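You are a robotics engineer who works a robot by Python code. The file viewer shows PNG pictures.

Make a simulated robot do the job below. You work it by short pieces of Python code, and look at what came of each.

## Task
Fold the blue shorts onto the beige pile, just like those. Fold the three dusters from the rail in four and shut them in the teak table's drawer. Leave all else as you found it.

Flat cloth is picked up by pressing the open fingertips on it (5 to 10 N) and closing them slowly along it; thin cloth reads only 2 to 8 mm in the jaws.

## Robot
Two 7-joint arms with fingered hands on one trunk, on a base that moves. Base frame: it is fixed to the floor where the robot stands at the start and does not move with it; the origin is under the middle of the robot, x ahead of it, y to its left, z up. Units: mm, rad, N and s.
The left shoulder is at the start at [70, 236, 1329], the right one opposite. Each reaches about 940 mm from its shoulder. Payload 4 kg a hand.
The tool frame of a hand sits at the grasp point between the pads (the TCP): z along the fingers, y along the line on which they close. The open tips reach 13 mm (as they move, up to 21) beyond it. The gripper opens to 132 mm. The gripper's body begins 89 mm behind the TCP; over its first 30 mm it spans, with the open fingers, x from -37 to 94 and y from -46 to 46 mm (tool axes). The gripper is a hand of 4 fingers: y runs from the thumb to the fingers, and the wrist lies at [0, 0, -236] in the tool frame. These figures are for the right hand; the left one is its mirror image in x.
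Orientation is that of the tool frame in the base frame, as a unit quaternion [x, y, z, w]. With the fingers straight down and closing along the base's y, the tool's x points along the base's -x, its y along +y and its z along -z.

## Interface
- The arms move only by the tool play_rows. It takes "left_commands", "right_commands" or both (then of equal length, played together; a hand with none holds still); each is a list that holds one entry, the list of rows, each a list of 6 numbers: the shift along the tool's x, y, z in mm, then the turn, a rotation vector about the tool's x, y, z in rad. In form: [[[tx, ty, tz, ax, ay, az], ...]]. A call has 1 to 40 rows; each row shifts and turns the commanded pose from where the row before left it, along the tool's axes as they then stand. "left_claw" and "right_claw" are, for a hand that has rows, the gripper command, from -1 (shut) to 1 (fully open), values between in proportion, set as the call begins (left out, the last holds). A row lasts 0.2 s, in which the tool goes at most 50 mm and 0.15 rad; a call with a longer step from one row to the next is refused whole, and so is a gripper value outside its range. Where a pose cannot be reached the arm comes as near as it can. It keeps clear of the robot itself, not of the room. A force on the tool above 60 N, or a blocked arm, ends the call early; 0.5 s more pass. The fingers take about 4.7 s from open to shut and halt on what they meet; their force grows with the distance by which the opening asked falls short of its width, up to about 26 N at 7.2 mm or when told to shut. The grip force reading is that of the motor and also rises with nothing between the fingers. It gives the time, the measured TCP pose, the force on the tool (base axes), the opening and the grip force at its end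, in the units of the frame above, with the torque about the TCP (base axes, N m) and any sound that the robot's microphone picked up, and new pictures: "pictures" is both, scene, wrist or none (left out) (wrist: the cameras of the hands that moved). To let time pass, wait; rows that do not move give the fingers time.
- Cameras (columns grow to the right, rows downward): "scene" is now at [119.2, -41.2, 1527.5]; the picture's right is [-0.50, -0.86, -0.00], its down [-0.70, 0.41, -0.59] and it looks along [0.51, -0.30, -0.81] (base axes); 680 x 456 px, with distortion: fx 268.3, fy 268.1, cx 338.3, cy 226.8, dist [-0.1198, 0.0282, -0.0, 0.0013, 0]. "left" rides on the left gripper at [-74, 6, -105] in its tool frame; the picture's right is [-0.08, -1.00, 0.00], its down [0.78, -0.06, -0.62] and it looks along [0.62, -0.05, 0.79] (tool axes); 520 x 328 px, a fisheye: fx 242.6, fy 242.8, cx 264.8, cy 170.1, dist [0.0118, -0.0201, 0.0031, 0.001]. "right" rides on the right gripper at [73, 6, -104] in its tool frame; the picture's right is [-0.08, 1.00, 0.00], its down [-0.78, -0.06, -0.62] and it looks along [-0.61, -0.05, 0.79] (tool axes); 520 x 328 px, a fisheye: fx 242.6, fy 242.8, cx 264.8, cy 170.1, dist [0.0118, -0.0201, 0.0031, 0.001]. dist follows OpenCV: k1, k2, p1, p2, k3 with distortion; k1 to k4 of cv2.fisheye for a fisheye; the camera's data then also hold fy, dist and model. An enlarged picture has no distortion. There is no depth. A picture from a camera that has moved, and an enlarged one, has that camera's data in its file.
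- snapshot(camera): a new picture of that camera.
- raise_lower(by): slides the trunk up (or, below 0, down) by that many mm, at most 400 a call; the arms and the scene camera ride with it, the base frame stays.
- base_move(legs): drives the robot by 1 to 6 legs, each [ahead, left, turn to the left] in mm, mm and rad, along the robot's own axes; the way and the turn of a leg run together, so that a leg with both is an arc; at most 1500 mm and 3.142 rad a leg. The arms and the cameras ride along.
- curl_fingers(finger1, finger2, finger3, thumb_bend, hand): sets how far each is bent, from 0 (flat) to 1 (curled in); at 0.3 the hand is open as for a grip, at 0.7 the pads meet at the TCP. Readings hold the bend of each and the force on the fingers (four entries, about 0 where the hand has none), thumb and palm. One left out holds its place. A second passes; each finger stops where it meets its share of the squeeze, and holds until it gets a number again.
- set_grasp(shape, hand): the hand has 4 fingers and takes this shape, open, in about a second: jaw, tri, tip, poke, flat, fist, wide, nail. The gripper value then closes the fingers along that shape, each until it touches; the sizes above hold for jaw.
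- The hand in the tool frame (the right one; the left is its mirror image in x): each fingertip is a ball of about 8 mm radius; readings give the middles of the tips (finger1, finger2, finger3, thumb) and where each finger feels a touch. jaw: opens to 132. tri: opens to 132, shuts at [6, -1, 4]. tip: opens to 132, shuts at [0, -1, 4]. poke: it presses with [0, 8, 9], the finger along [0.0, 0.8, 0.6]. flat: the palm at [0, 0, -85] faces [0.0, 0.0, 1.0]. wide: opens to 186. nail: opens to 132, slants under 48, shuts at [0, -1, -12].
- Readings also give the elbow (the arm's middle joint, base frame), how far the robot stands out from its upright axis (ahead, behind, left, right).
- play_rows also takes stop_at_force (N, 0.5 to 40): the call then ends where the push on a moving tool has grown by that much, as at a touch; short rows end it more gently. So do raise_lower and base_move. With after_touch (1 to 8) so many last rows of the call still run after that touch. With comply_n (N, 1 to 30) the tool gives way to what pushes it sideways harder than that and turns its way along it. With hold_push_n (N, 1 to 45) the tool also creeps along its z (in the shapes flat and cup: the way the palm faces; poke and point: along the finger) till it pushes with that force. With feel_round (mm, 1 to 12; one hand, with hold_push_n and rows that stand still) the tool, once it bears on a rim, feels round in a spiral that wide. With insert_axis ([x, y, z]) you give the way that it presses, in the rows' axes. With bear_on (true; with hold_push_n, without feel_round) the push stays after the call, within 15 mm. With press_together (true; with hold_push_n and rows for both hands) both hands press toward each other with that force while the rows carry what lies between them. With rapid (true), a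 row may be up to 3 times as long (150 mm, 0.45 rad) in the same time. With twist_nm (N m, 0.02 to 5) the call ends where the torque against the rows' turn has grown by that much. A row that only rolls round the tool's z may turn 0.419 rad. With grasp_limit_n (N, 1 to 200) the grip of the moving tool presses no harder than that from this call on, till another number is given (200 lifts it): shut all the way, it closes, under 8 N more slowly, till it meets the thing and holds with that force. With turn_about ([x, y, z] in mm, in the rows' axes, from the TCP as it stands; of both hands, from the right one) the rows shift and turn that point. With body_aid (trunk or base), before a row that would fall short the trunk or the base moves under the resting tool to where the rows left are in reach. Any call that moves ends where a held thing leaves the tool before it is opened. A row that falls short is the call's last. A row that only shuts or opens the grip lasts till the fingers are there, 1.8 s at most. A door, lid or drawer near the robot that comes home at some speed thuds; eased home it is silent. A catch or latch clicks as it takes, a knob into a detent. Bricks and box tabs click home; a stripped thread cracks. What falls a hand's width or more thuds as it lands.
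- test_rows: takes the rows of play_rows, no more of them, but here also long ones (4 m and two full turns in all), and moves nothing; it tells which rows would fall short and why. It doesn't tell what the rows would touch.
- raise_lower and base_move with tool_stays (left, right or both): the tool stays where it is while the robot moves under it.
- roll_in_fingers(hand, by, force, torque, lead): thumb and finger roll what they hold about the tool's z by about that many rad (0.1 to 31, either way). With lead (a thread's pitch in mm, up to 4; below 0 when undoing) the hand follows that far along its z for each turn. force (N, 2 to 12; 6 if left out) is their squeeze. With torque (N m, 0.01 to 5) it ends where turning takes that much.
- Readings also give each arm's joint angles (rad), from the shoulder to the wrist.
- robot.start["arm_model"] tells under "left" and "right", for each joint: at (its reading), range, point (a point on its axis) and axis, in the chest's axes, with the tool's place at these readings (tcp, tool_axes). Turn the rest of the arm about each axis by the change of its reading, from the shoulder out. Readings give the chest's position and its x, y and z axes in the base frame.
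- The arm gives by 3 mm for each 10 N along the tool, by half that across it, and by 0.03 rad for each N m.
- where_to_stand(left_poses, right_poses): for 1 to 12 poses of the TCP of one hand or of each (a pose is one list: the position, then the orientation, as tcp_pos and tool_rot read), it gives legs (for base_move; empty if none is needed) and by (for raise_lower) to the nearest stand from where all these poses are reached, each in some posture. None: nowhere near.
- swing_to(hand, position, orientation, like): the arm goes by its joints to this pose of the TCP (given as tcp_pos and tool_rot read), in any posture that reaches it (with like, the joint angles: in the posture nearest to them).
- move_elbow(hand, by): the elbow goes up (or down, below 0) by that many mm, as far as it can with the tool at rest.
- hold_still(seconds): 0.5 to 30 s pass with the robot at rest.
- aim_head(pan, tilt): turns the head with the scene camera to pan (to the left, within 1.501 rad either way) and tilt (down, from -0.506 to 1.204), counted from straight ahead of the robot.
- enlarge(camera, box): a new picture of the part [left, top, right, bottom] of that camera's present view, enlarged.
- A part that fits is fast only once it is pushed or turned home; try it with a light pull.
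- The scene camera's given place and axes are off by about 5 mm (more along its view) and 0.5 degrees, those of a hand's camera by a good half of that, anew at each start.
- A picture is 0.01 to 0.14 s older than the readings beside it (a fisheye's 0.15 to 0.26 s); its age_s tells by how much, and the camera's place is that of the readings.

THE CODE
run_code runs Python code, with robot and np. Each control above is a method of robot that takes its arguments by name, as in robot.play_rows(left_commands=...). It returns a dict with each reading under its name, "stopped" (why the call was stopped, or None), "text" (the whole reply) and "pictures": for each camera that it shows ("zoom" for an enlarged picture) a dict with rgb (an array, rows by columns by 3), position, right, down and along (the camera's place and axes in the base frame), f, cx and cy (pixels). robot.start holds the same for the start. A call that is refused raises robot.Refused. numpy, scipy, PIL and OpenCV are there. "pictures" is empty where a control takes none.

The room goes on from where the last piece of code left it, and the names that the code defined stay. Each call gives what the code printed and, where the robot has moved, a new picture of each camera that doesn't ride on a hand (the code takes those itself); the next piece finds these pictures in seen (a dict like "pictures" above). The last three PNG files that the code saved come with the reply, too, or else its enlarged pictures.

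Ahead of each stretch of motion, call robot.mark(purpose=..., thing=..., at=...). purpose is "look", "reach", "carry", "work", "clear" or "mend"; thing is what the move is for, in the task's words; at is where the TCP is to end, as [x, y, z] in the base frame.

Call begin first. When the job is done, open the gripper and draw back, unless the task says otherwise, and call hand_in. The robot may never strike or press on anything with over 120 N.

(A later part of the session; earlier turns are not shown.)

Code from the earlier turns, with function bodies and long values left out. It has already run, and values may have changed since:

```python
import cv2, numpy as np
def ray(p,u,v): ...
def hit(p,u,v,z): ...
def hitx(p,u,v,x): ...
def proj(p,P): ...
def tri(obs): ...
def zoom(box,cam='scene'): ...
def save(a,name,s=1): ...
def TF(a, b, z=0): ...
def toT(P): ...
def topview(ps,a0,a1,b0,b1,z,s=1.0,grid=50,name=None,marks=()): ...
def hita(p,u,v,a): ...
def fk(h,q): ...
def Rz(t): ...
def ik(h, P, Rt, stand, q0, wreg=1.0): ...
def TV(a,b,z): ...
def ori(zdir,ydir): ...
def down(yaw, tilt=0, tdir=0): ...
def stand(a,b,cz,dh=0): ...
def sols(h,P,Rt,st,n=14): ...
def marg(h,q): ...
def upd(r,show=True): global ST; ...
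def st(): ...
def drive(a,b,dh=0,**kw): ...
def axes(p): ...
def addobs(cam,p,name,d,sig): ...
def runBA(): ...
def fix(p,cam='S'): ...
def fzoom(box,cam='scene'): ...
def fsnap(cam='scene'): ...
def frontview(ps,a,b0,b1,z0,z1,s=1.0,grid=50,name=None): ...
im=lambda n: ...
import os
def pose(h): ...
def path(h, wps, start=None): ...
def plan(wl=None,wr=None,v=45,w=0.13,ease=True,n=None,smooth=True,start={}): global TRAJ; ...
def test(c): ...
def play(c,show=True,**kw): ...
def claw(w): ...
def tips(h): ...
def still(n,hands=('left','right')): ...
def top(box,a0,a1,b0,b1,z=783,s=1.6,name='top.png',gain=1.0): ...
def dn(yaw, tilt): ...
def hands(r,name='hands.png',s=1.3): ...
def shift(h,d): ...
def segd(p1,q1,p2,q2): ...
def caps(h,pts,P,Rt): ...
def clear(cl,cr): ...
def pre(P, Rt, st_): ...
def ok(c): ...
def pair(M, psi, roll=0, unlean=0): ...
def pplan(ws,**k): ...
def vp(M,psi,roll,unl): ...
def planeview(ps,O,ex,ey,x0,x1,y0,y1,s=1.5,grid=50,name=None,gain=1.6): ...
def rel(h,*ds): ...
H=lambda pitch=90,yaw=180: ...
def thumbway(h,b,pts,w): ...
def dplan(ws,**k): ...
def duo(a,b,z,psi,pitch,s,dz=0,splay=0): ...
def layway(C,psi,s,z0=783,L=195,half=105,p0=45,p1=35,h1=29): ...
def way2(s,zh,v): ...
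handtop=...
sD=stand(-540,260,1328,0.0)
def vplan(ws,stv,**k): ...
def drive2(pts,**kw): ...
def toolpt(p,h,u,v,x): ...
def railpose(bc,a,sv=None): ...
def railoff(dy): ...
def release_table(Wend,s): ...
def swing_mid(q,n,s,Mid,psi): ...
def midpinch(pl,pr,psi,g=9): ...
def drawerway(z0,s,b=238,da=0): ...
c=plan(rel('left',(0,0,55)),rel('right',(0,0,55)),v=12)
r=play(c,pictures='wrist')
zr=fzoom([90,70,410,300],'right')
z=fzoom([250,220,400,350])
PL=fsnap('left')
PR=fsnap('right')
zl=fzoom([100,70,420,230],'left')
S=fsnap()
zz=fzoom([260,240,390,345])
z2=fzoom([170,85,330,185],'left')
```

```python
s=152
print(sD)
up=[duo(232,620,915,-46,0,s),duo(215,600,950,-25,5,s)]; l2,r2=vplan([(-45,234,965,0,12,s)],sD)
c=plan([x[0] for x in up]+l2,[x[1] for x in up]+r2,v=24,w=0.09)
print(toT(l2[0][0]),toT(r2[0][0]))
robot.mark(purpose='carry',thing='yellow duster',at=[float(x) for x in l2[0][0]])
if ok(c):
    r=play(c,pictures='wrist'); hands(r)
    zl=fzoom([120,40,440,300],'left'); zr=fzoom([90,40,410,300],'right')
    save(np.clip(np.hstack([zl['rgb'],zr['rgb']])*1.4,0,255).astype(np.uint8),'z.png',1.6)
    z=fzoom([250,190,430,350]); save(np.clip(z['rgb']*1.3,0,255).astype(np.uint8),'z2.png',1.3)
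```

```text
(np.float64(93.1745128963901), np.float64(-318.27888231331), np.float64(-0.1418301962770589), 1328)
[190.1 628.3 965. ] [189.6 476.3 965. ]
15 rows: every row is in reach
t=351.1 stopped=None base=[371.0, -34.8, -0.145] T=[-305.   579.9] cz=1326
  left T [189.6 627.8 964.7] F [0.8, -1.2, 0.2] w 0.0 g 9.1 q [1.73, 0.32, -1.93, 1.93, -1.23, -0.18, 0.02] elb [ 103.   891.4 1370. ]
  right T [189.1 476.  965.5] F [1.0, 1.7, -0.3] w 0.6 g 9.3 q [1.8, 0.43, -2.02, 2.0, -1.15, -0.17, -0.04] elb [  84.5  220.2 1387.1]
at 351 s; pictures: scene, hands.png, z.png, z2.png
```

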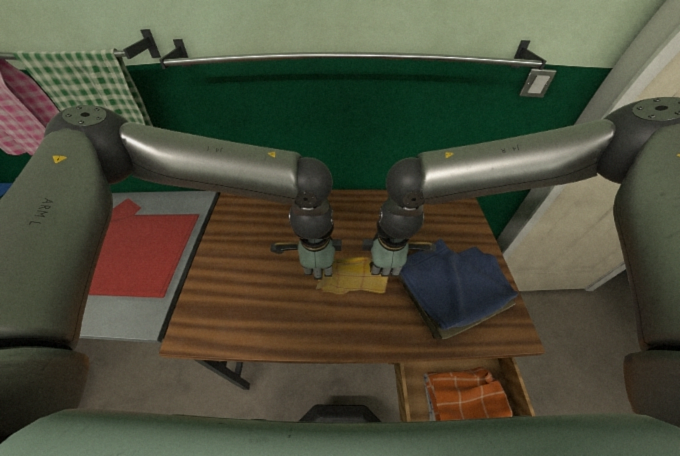

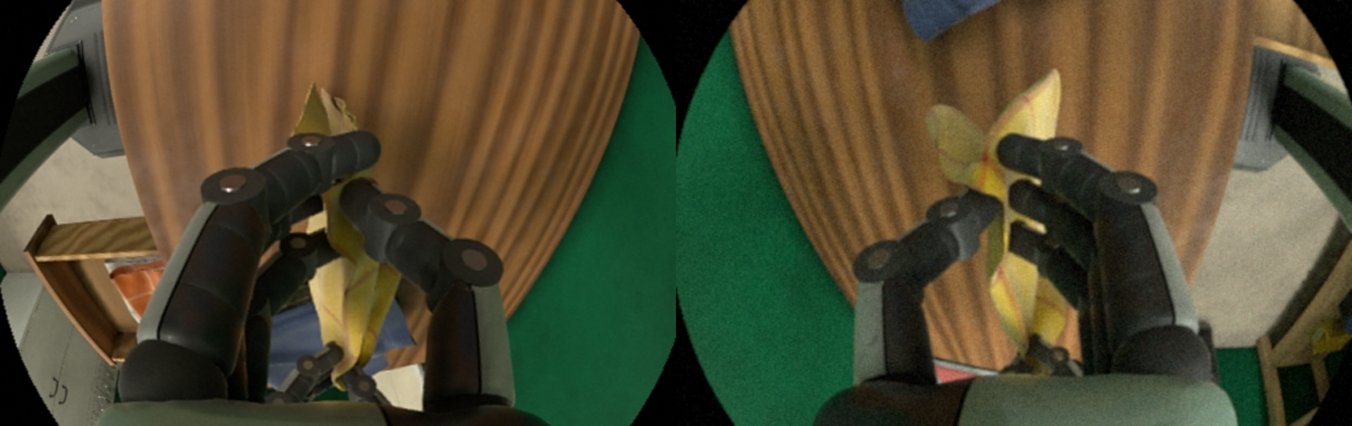

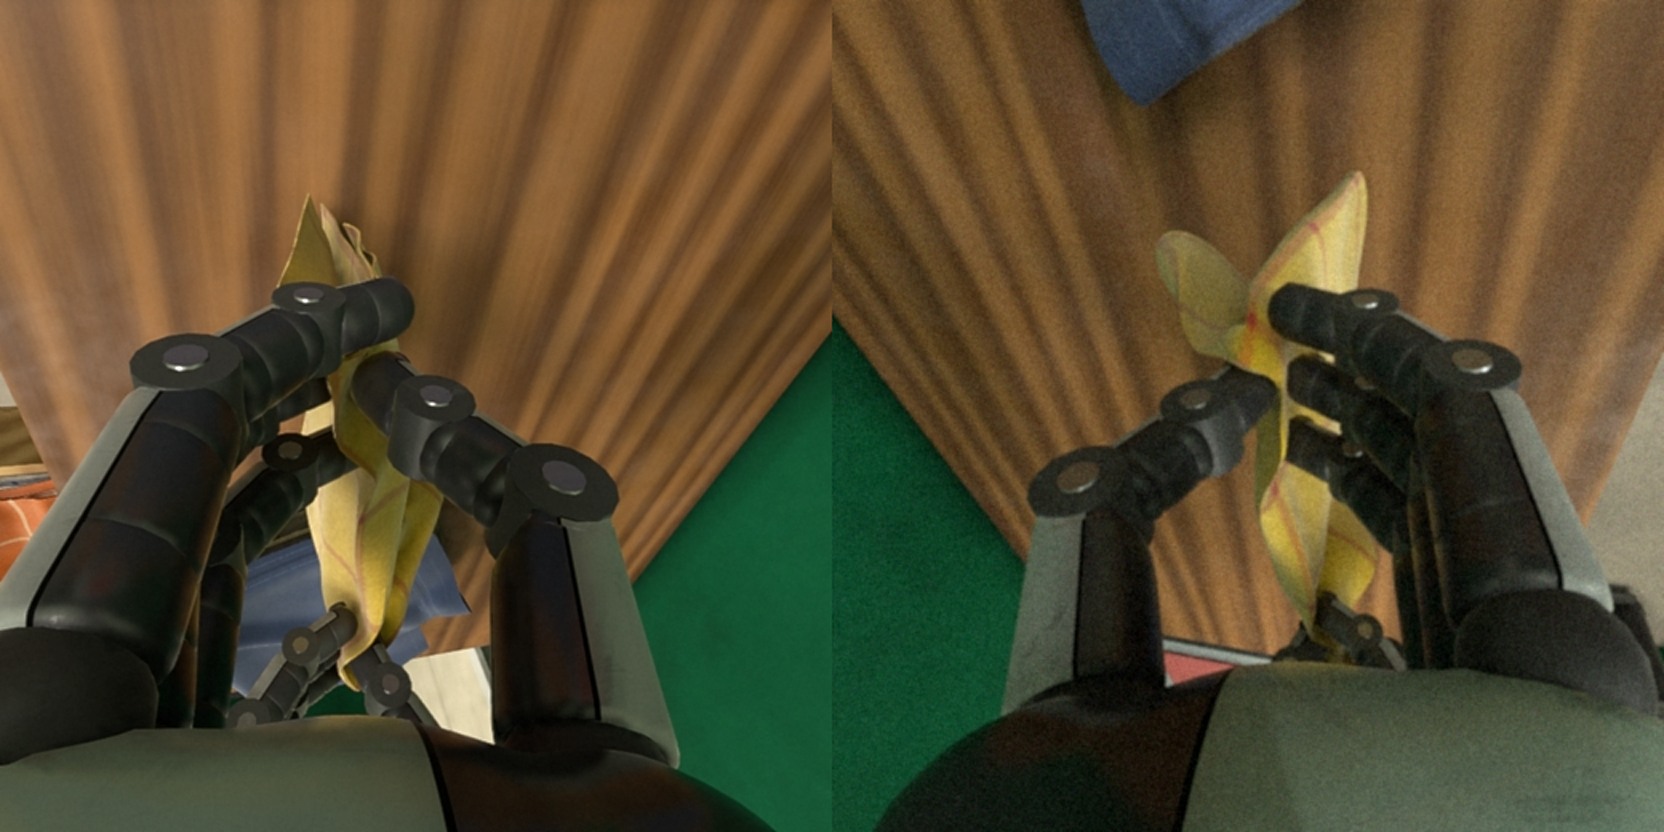

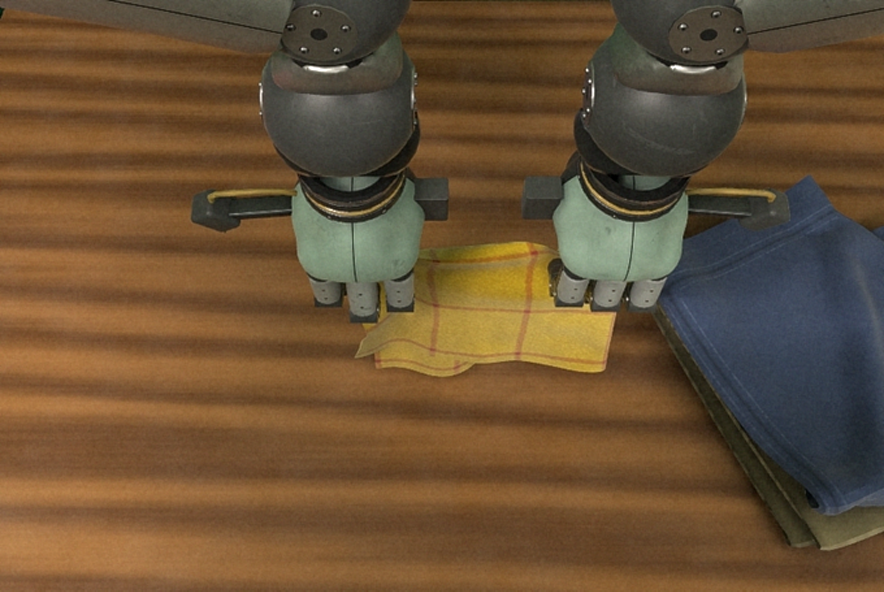

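```python
robot.mark(purpose='carry',thing='yellow duster',at=[float(x) for x in TF(-45,310,965)])
r=drive2([(-495,485,0),(-540,262,0)])
PL=fsnap('left'); PR=fsnap('right')
save(np.clip(np.hstack([PL['rgb'],PR['rgb']])*1.3,0,255).astype(np.uint8),'hands.png',1.5)
z=fzoom([250,200,450,410]); save(np.clip(z['rgb']*1.3,0,255).astype(np.uint8),'z2.png',1.3)
```

```text
t=355.0 stopped=None base=[87.0, -320.9, -0.145] T=[-545.7  256.5] cz=1326
  left T [-50.6 304.5 965.1] F [0.7, -1.4, 0.2] w 0.0 g 8.5 q [1.73, 0.32, -1.93, 1.93, -1.23, -0.18, 0.02] elb [-138.  569. 1370.]
  right T [-50.9 152.6 964.8] F [0.5, 1.4, -0.5] w 0.6 g 8.5 q [1.8, 0.43, -2.02, 2.0, -1.16, -0.17, -0.04] elb [-154.4 -101.7 1387.2]
at 356 s; pictures: scene, hands.png, z2.png
```

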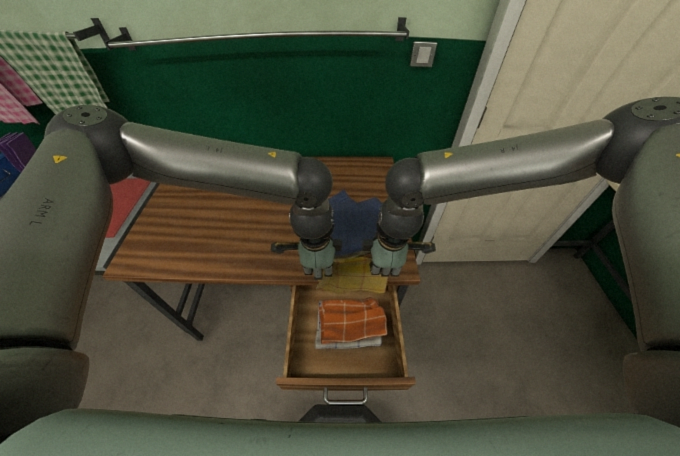

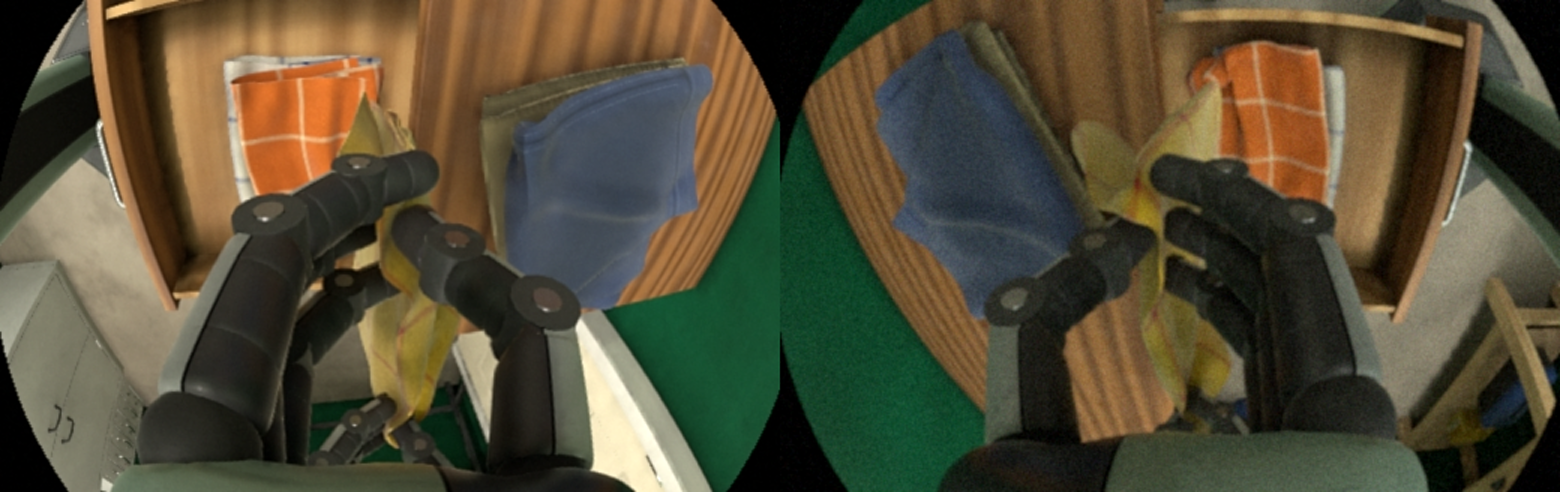

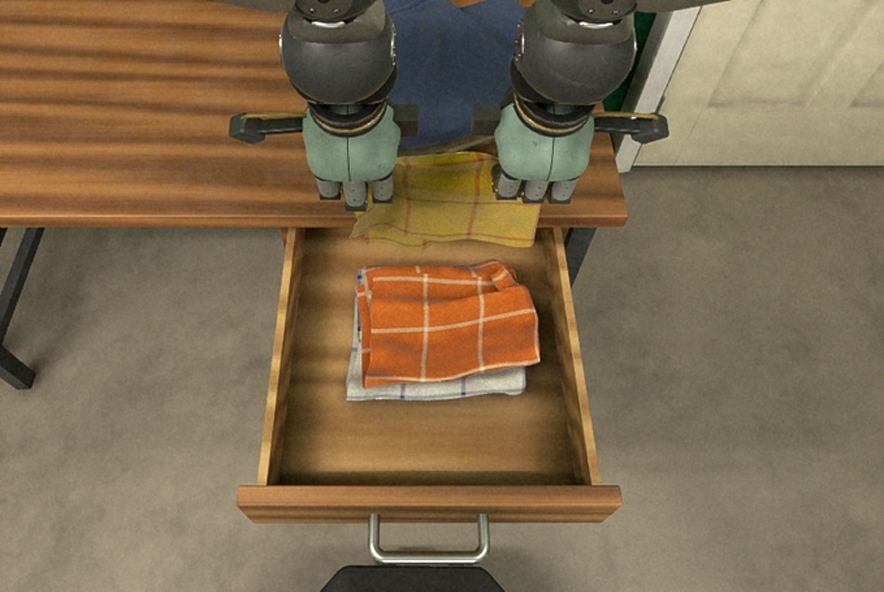

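```python
z0=696; s=152; b=233
Wd=[(-47,b,z0+222,0,18,s),(-31,b,z0+158,0,26,s),(-43,b,z0+134,0,28,s),(-85,b,z0+111,0,28,s),(-122,b,z0+69,0,28,s),(-157,b,z0+29,0,27,s)]
robot.mark(purpose='carry',thing='yellow duster',at=[float(x) for x in duo(*Wd[-1])[0][0]])
c=dplan(Wd,v=17,w=0.08)
if ok(c):
    r=play(c,pictures='wrist'); hands(r)
    zl=fzoom([170,20,430,280],'left'); zr=fzoom([100,20,360,280],'right')
    save(np.clip(np.hstack([zl['rgb'],zr['rgb']])*1.4,0,255).astype(np.uint8),'z.png',1.6)
    z=fzoom([260,260,440,410]); save(np.clip(z['rgb']*1.3,0,255).astype(np.uint8),'z2.png',1.3)
```

```text
20 rows: every row is in reach
t=360.7 stopped=None base=[87.0, -320.7, -0.145] T=[-545.8  256.7] cz=1326
  left T [-157.6  309.1  725.6] F [0.8, -2.5, 0.6] w 0.0 g 8.8 q [1.14, 0.21, -2.22, 1.79, -0.87, -1.04, -0.06] elb [-169.7  537.7 1165. ]
  right T [-157.   158.1  725.3] F [1.0, 3.2, 0.0] w 0.6 g 9.1 q [1.15, 0.34, -2.26, 1.86, -0.72, -1.07, -0.25] elb [-178.8  -77.  1172. ]
at 362 s; pictures: scene, hands.png, z.png, z2.png
```

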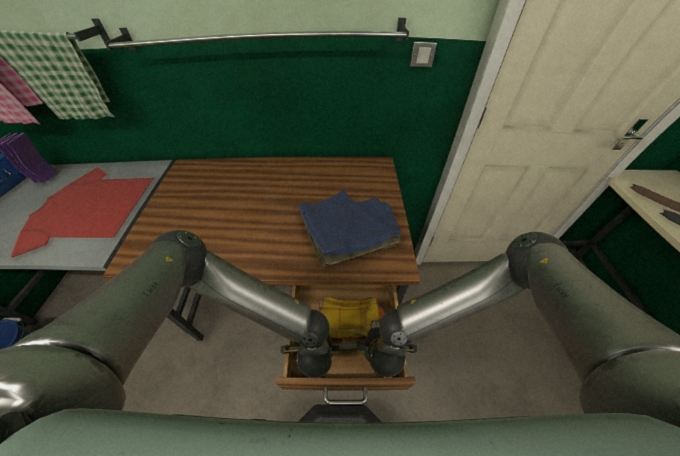

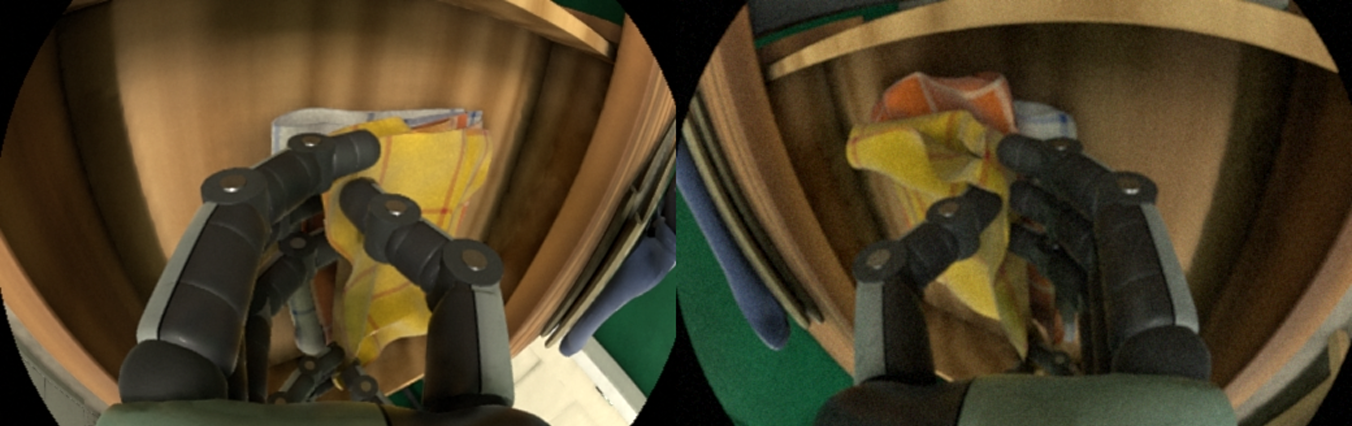

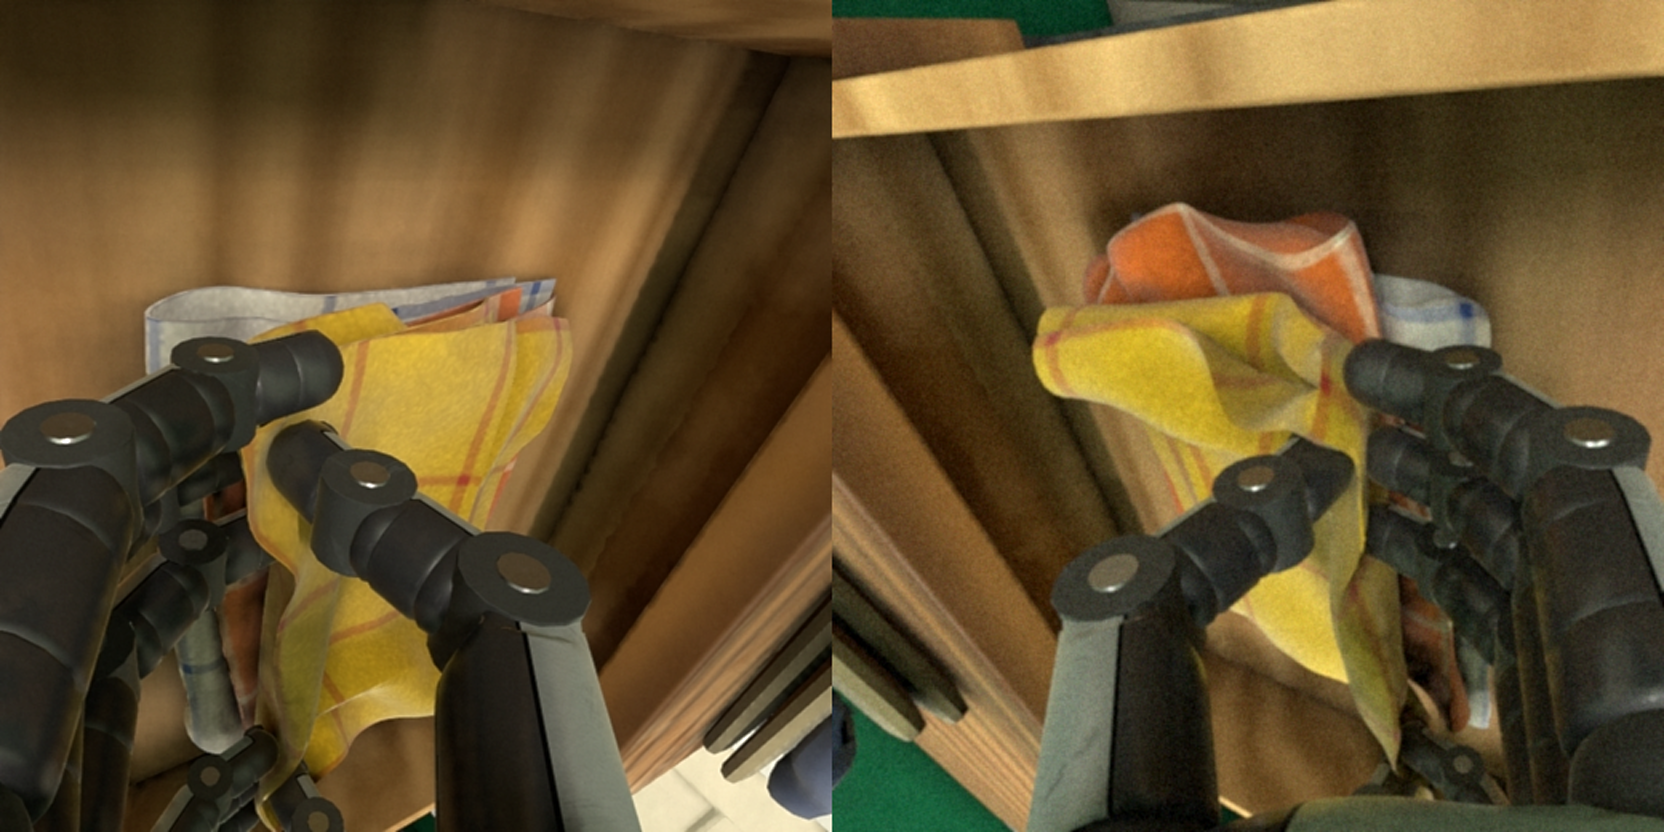

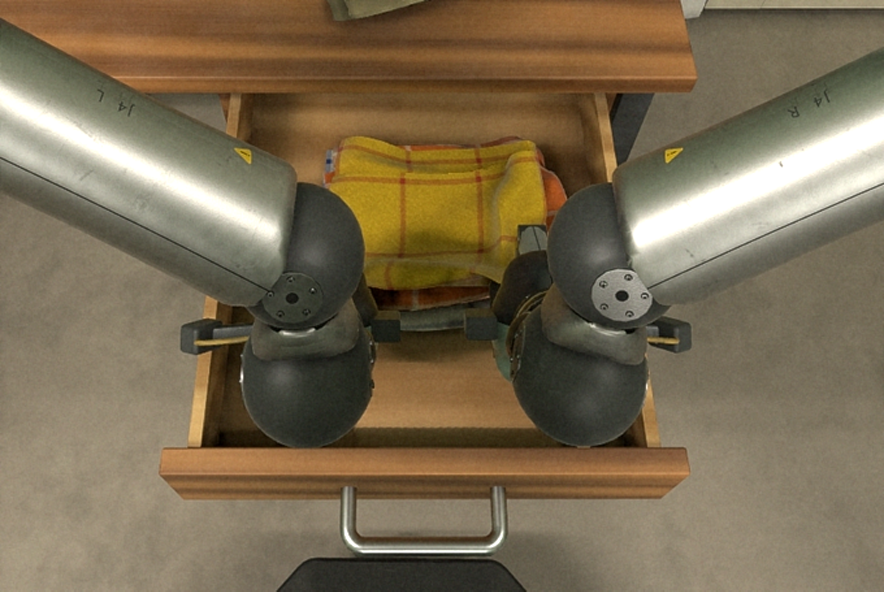

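```python
zl=fzoom([240,75,390,165],'left'); save(np.clip(zl['rgb']*1.5,0,255).astype(np.uint8),'z.png',2.5)
zr=fzoom([115,45,305,175],'right'); save(np.clip(zr['rgb']*1.6,0,255).astype(np.uint8),'z2.png',2.2)
S,zz=top([300,280,400,350],-200,30,90,370,700,3.5)
```

```text
at 362 s; pictures: z.png, z2.png, top.png
```

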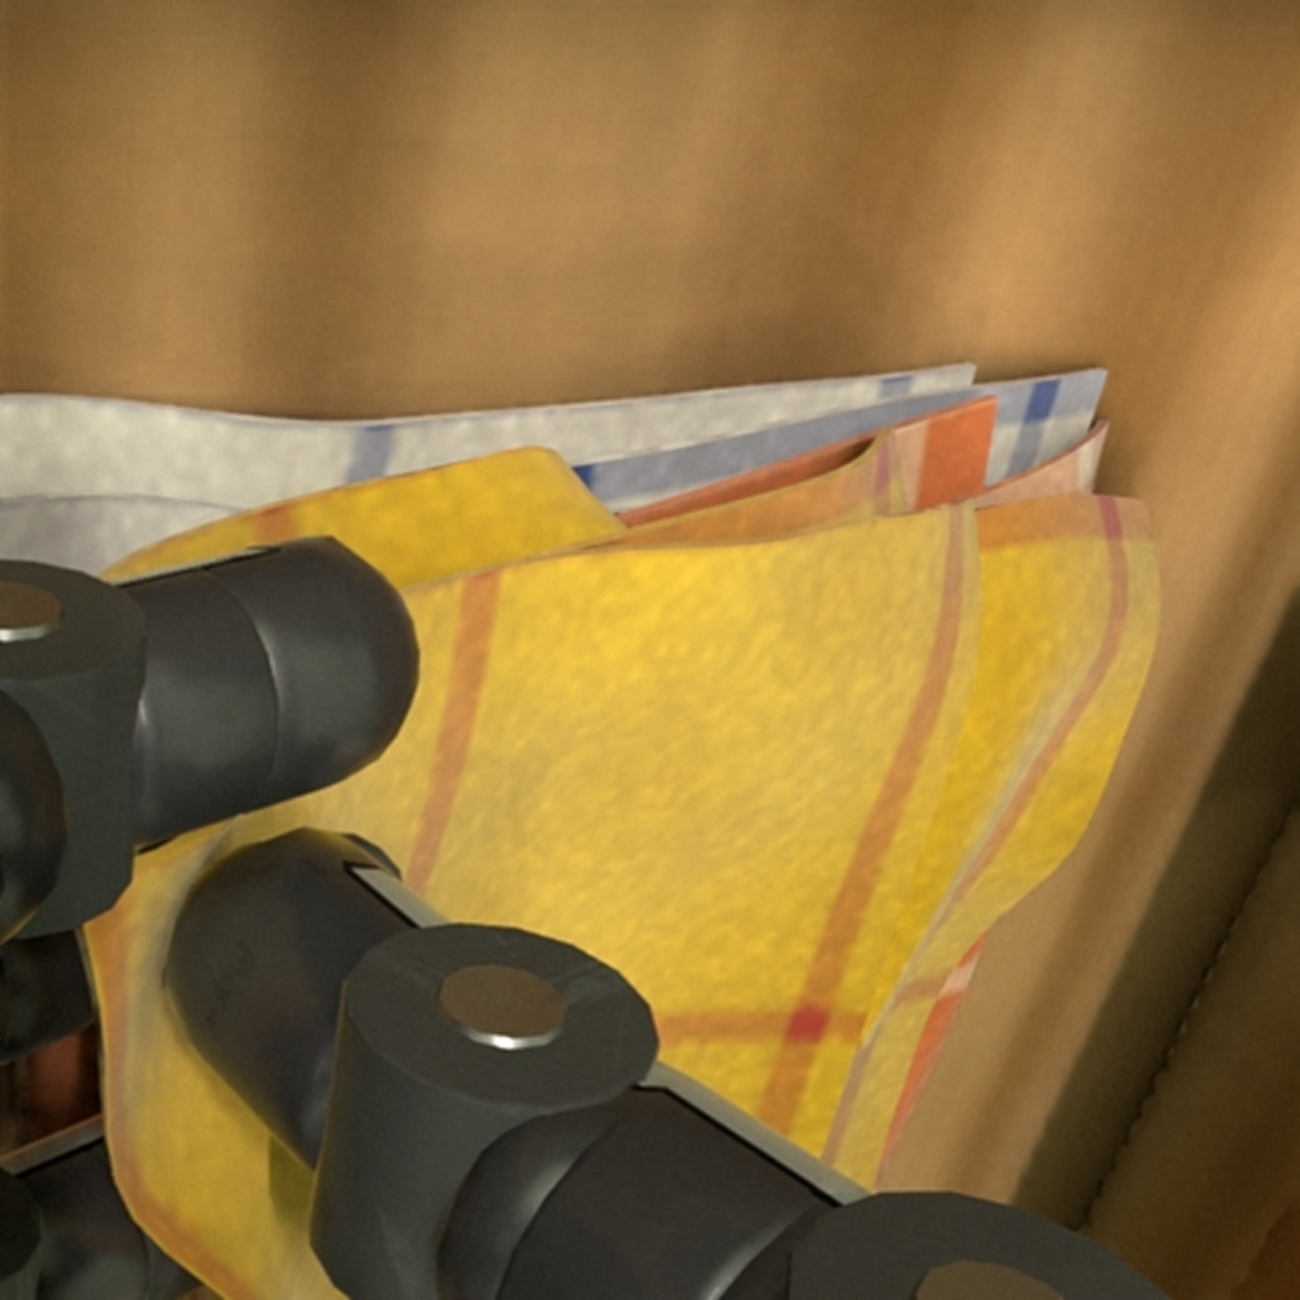

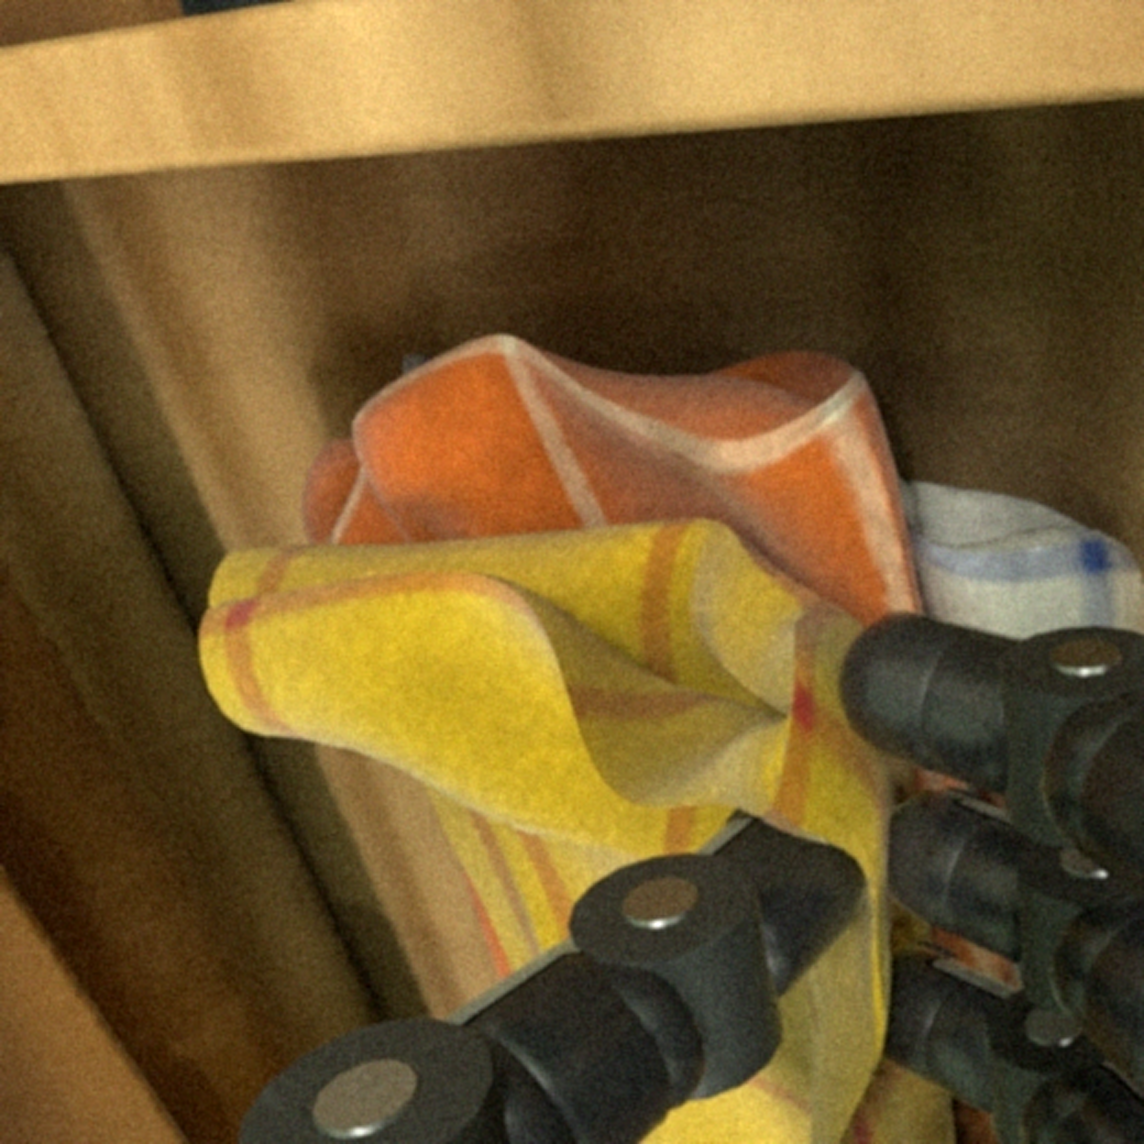

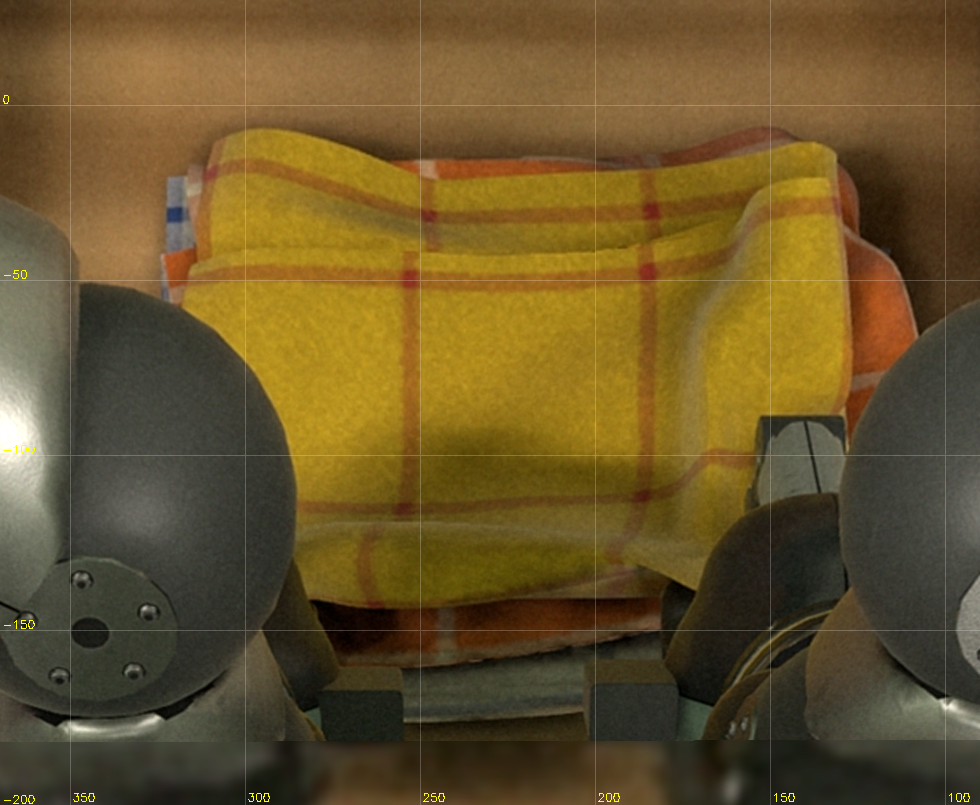

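```python
robot.mark(purpose='mend',thing='yellow duster',at=[float(x) for x in duo(-28,233,848,0,28,152)[0][0]])
c=dplan([(-118,b,772,0,28,s),(-66,b,822,0,29,s),(-28,b,848,0,30,s)],v=20,w=0.08)
if ok(c):
    r=play(c,pictures='wrist'); hands(r)
    zl=fzoom([170,20,430,280],'left'); zr=fzoom([100,20,360,280],'right')
    save(np.clip(np.hstack([zl['rgb'],zr['rgb']])*1.4,0,255).astype(np.uint8),'z.png',1.6)
    z=fzoom([280,250,420,370]); save(np.clip(z['rgb']*1.3,0,255).astype(np.uint8),'z2.png',1.3)
```

```text
11 rows: every row is in reach
t=364.4 stopped=None base=[87.0, -320.7, -0.145] T=[-545.8  256.7] cz=1326
  left T [-27.  309.9 846.6] F [0.7, -2.9, 0.3] w 0.0 g 8.9 q [1.4, 0.31, -2.02, 1.83, -1.06, -0.79, -0.11] elb [-142.9  568.5 1255. ]
  right T [-27.7 158.5 847.3] F [1.0, 3.6, -0.3] w 0.6 g 8.8 q [1.39, 0.44, -2.02, 1.89, -1.0, -0.83, -0.23] elb [-157.9 -105.4 1255.2]
at 366 s; pictures: scene, hands.png, z.png, z2.png
```

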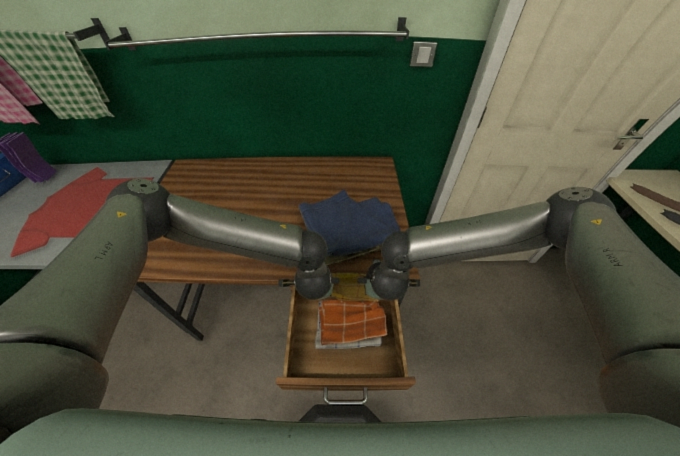

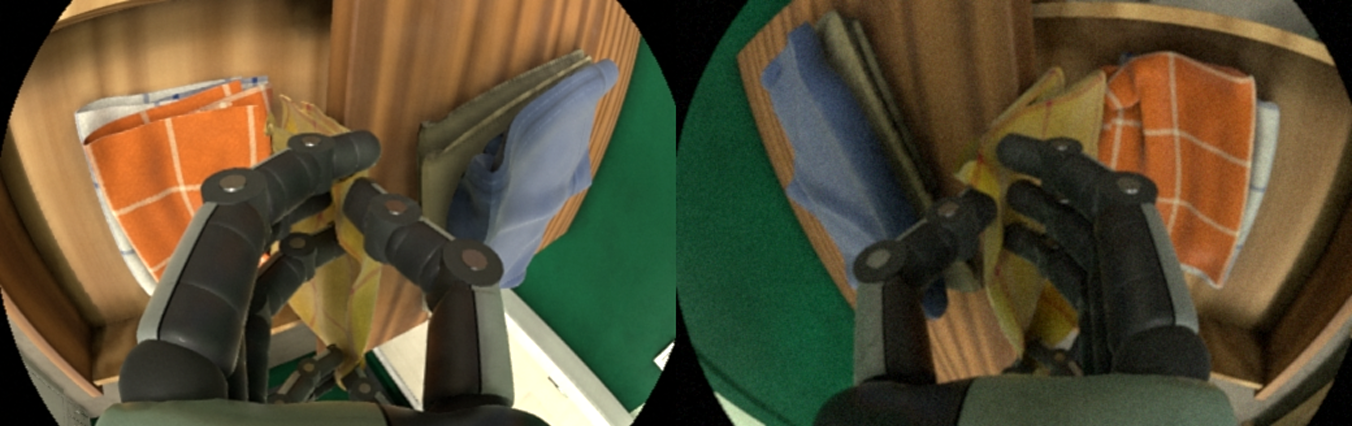

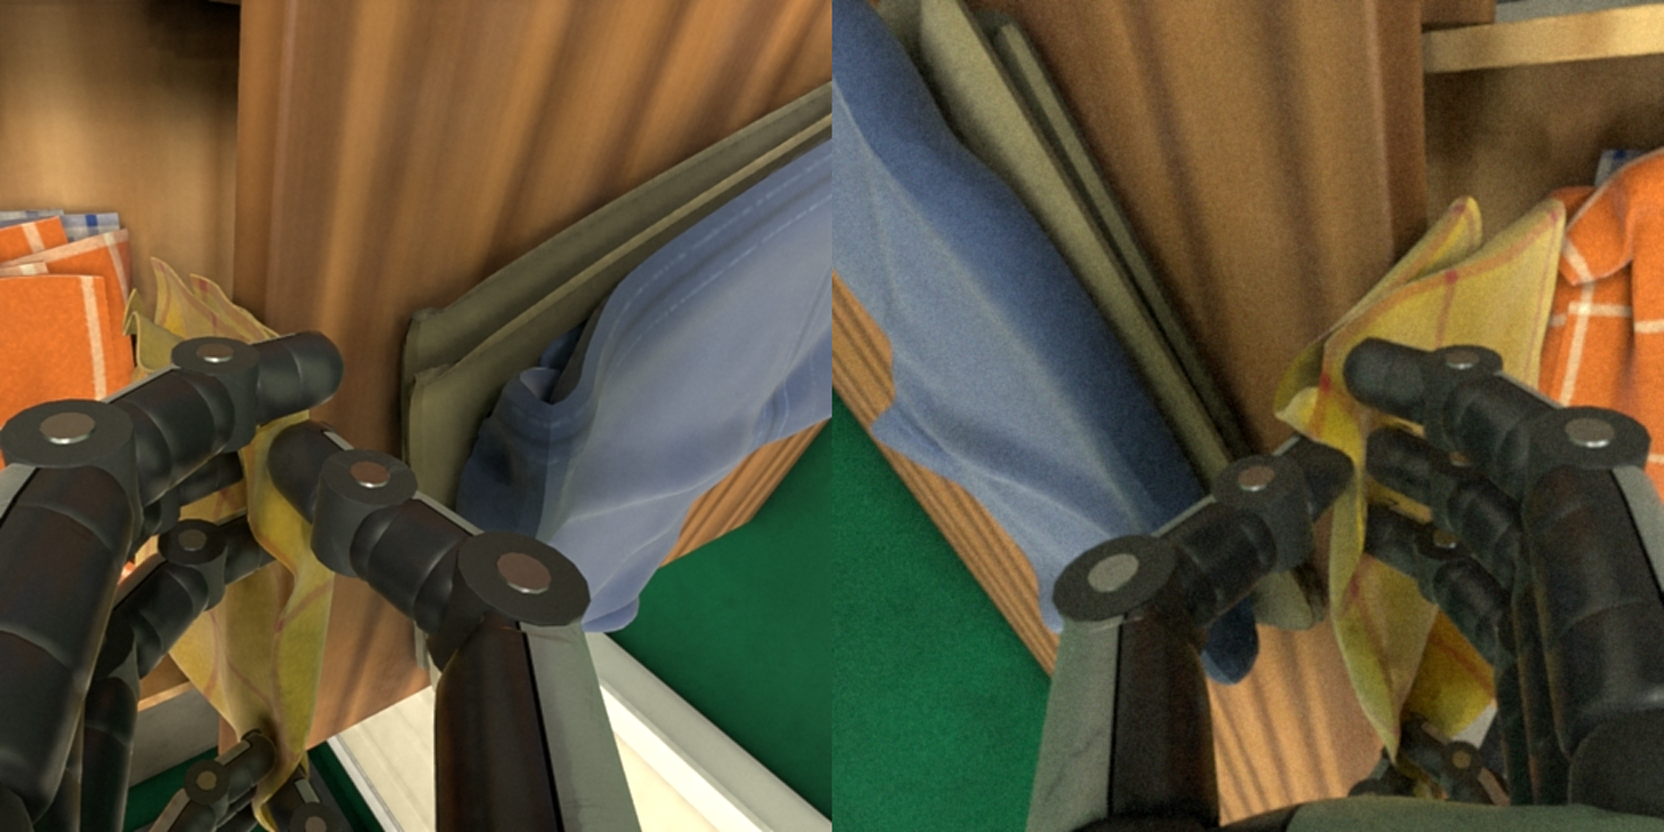

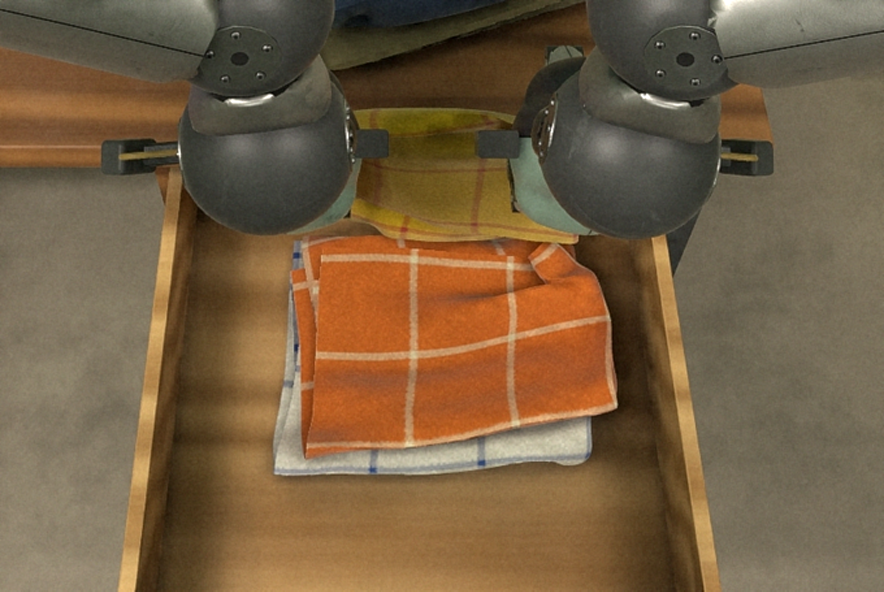

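```python
zl=fzoom([175,55,275,155],'left'); save(np.clip(zl['rgb']*1.5,0,255).astype(np.uint8),'z.png',2.0)
print(zl['rgb'].shape, toT(zl['position']))
zs=fzoom([318,285,358,315]); save(np.clip(zs['rgb']*1.5,0,255).astype(np.uint8),'z2.png',1.3); print(zs['rgb'].shape)
```

```text
(520, 520, 3) [-81.9 384.7 935.2]
(455, 680, 3)
at 366 s; pictures: z.png, z2.png
```

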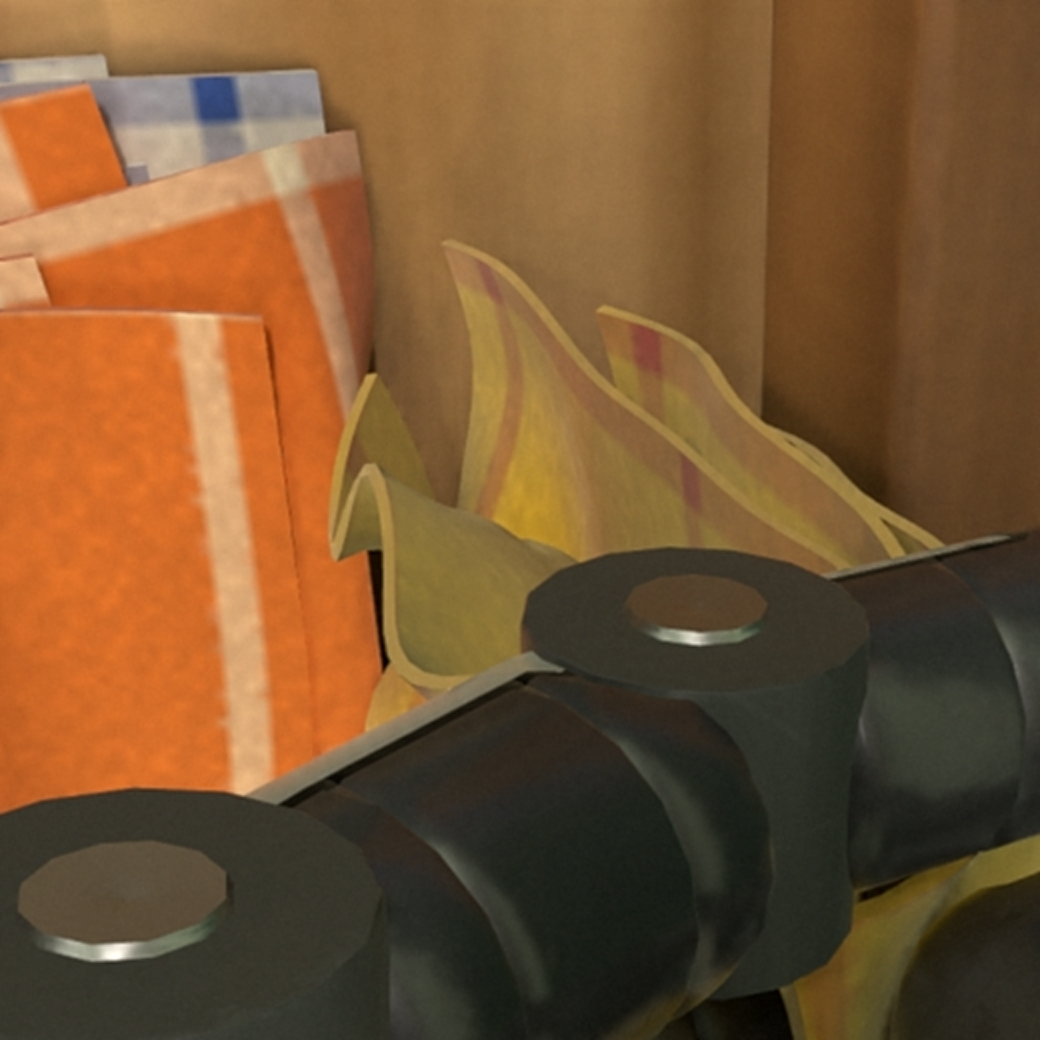

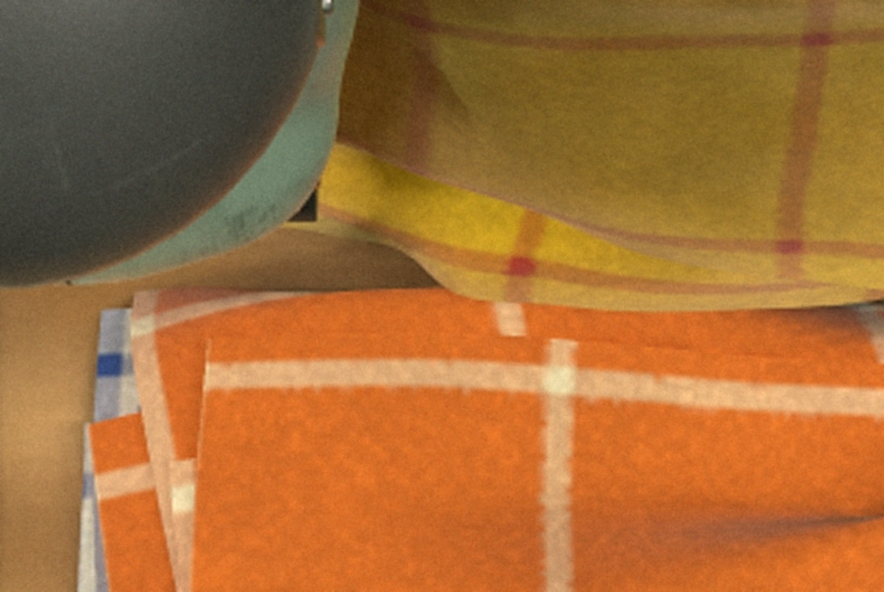

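```python
for nm,(u,v) in dict(near=(373,375),wave=(368,468),w2=(338,555),long=(447,242),third=(602,308),orc=(352,132),ort=(263,318)).items():
    print(nm,[np.round(toT(hit(zl,u/2,v/2,z))) for z in (680,700,720,740,760,780)])
for nm,(u,v) in dict(orc=(135,293),ort=(210,338),nearhem=(338,143),longx=(520,266),nearx=(790,245)).items():
    print(nm,[np.round(toT(hit(zs,u/1.3,v/1.3,z))) for z in (680,700,720,740,760)])
print(toT(tri([(zl,352/2,132/2),(zs,135/1.3,293/1.3)])[0]),toT(tri([(zl,263/2,318/2),(zs,210/1.3,338/1.3)])[0]))
zr=fzoom([230,130,380,280],'right'); save(np.clip(zr['rgb']*1.8,0,255).astype(np.uint8),'z.png',2.0)
```

```text
near [array([ -7., 296., 680.]), array([-12., 303., 700.]), array([-18., 310., 720.]), array([-24., 317., 740.]), array([-30., 324., 760.]), array([-36., 331., 780.])]
wave [array([ -8., 285., 680.]), array([-14., 293., 700.]), array([-20., 301., 720.]), array([-25., 309., 740.]), array([-31., 317., 760.]), array([-37., 324., 780.])]
w2 [array([-13., 275., 680.]), array([-18., 284., 700.]), array([-24., 292., 720.]), array([-29., 301., 740.]), array([-34., 310., 760.]), array([-40., 318., 780.])]
long [array([  3., 311., 680.]), array([ -3., 316., 700.]), array([-10., 322., 720.]), array([-17., 328., 740.]), array([-23., 334., 760.]), array([-30., 340., 780.])]
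third [array([ 22., 302., 680.]), array([ 14., 308., 700.]), array([  6., 315., 720.]), array([ -2., 321., 740.]), array([-10., 328., 760.]), array([-19., 334., 780.])]
orc [array([ -7., 323., 680.]), array([-13., 328., 700.]), array([-19., 333., 720.]), array([-24., 337., 740.]), array([-30., 342., 760.]), array([-36., 347., 780.])]
ort [array([-19., 304., 680.]), array([-24., 310., 700.]), array([-29., 317., 720.]), array([-34., 323., 740.]), array([-38., 329., 760.]), array([-43., 336., 780.])]
orc [array([ -8., 317., 680.]), array([-17., 316., 700.]), array([-27., 314., 720.]), array([-36., 313., 740.]), array([-46., 312., 760.])]
ort [array([-17., 303., 680.]), array([-26., 302., 700.]), array([-35., 301., 720.]), array([-45., 300., 740.]), array([-54., 298., 760.])]
nearhem [array([ 23., 279., 680.]), array([ 13., 279., 700.]), array([  3., 278., 720.]), array([ -7., 278., 740.]), array([-18., 277., 760.])]
longx [array([ -2., 244., 680.]), array([-12., 245., 700.]), array([-22., 245., 720.]), array([-31., 245., 740.]), array([-41., 245., 760.])]
nearx [array([  2., 193., 680.]), array([ -8., 194., 700.]), array([-17., 196., 720.]), array([-27., 197., 740.]), array([-37., 199., 760.])]
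[ -1.5 318.7 664.7] [-17.7 303.2 679.6]
at 366 s; pictures: z.png
```

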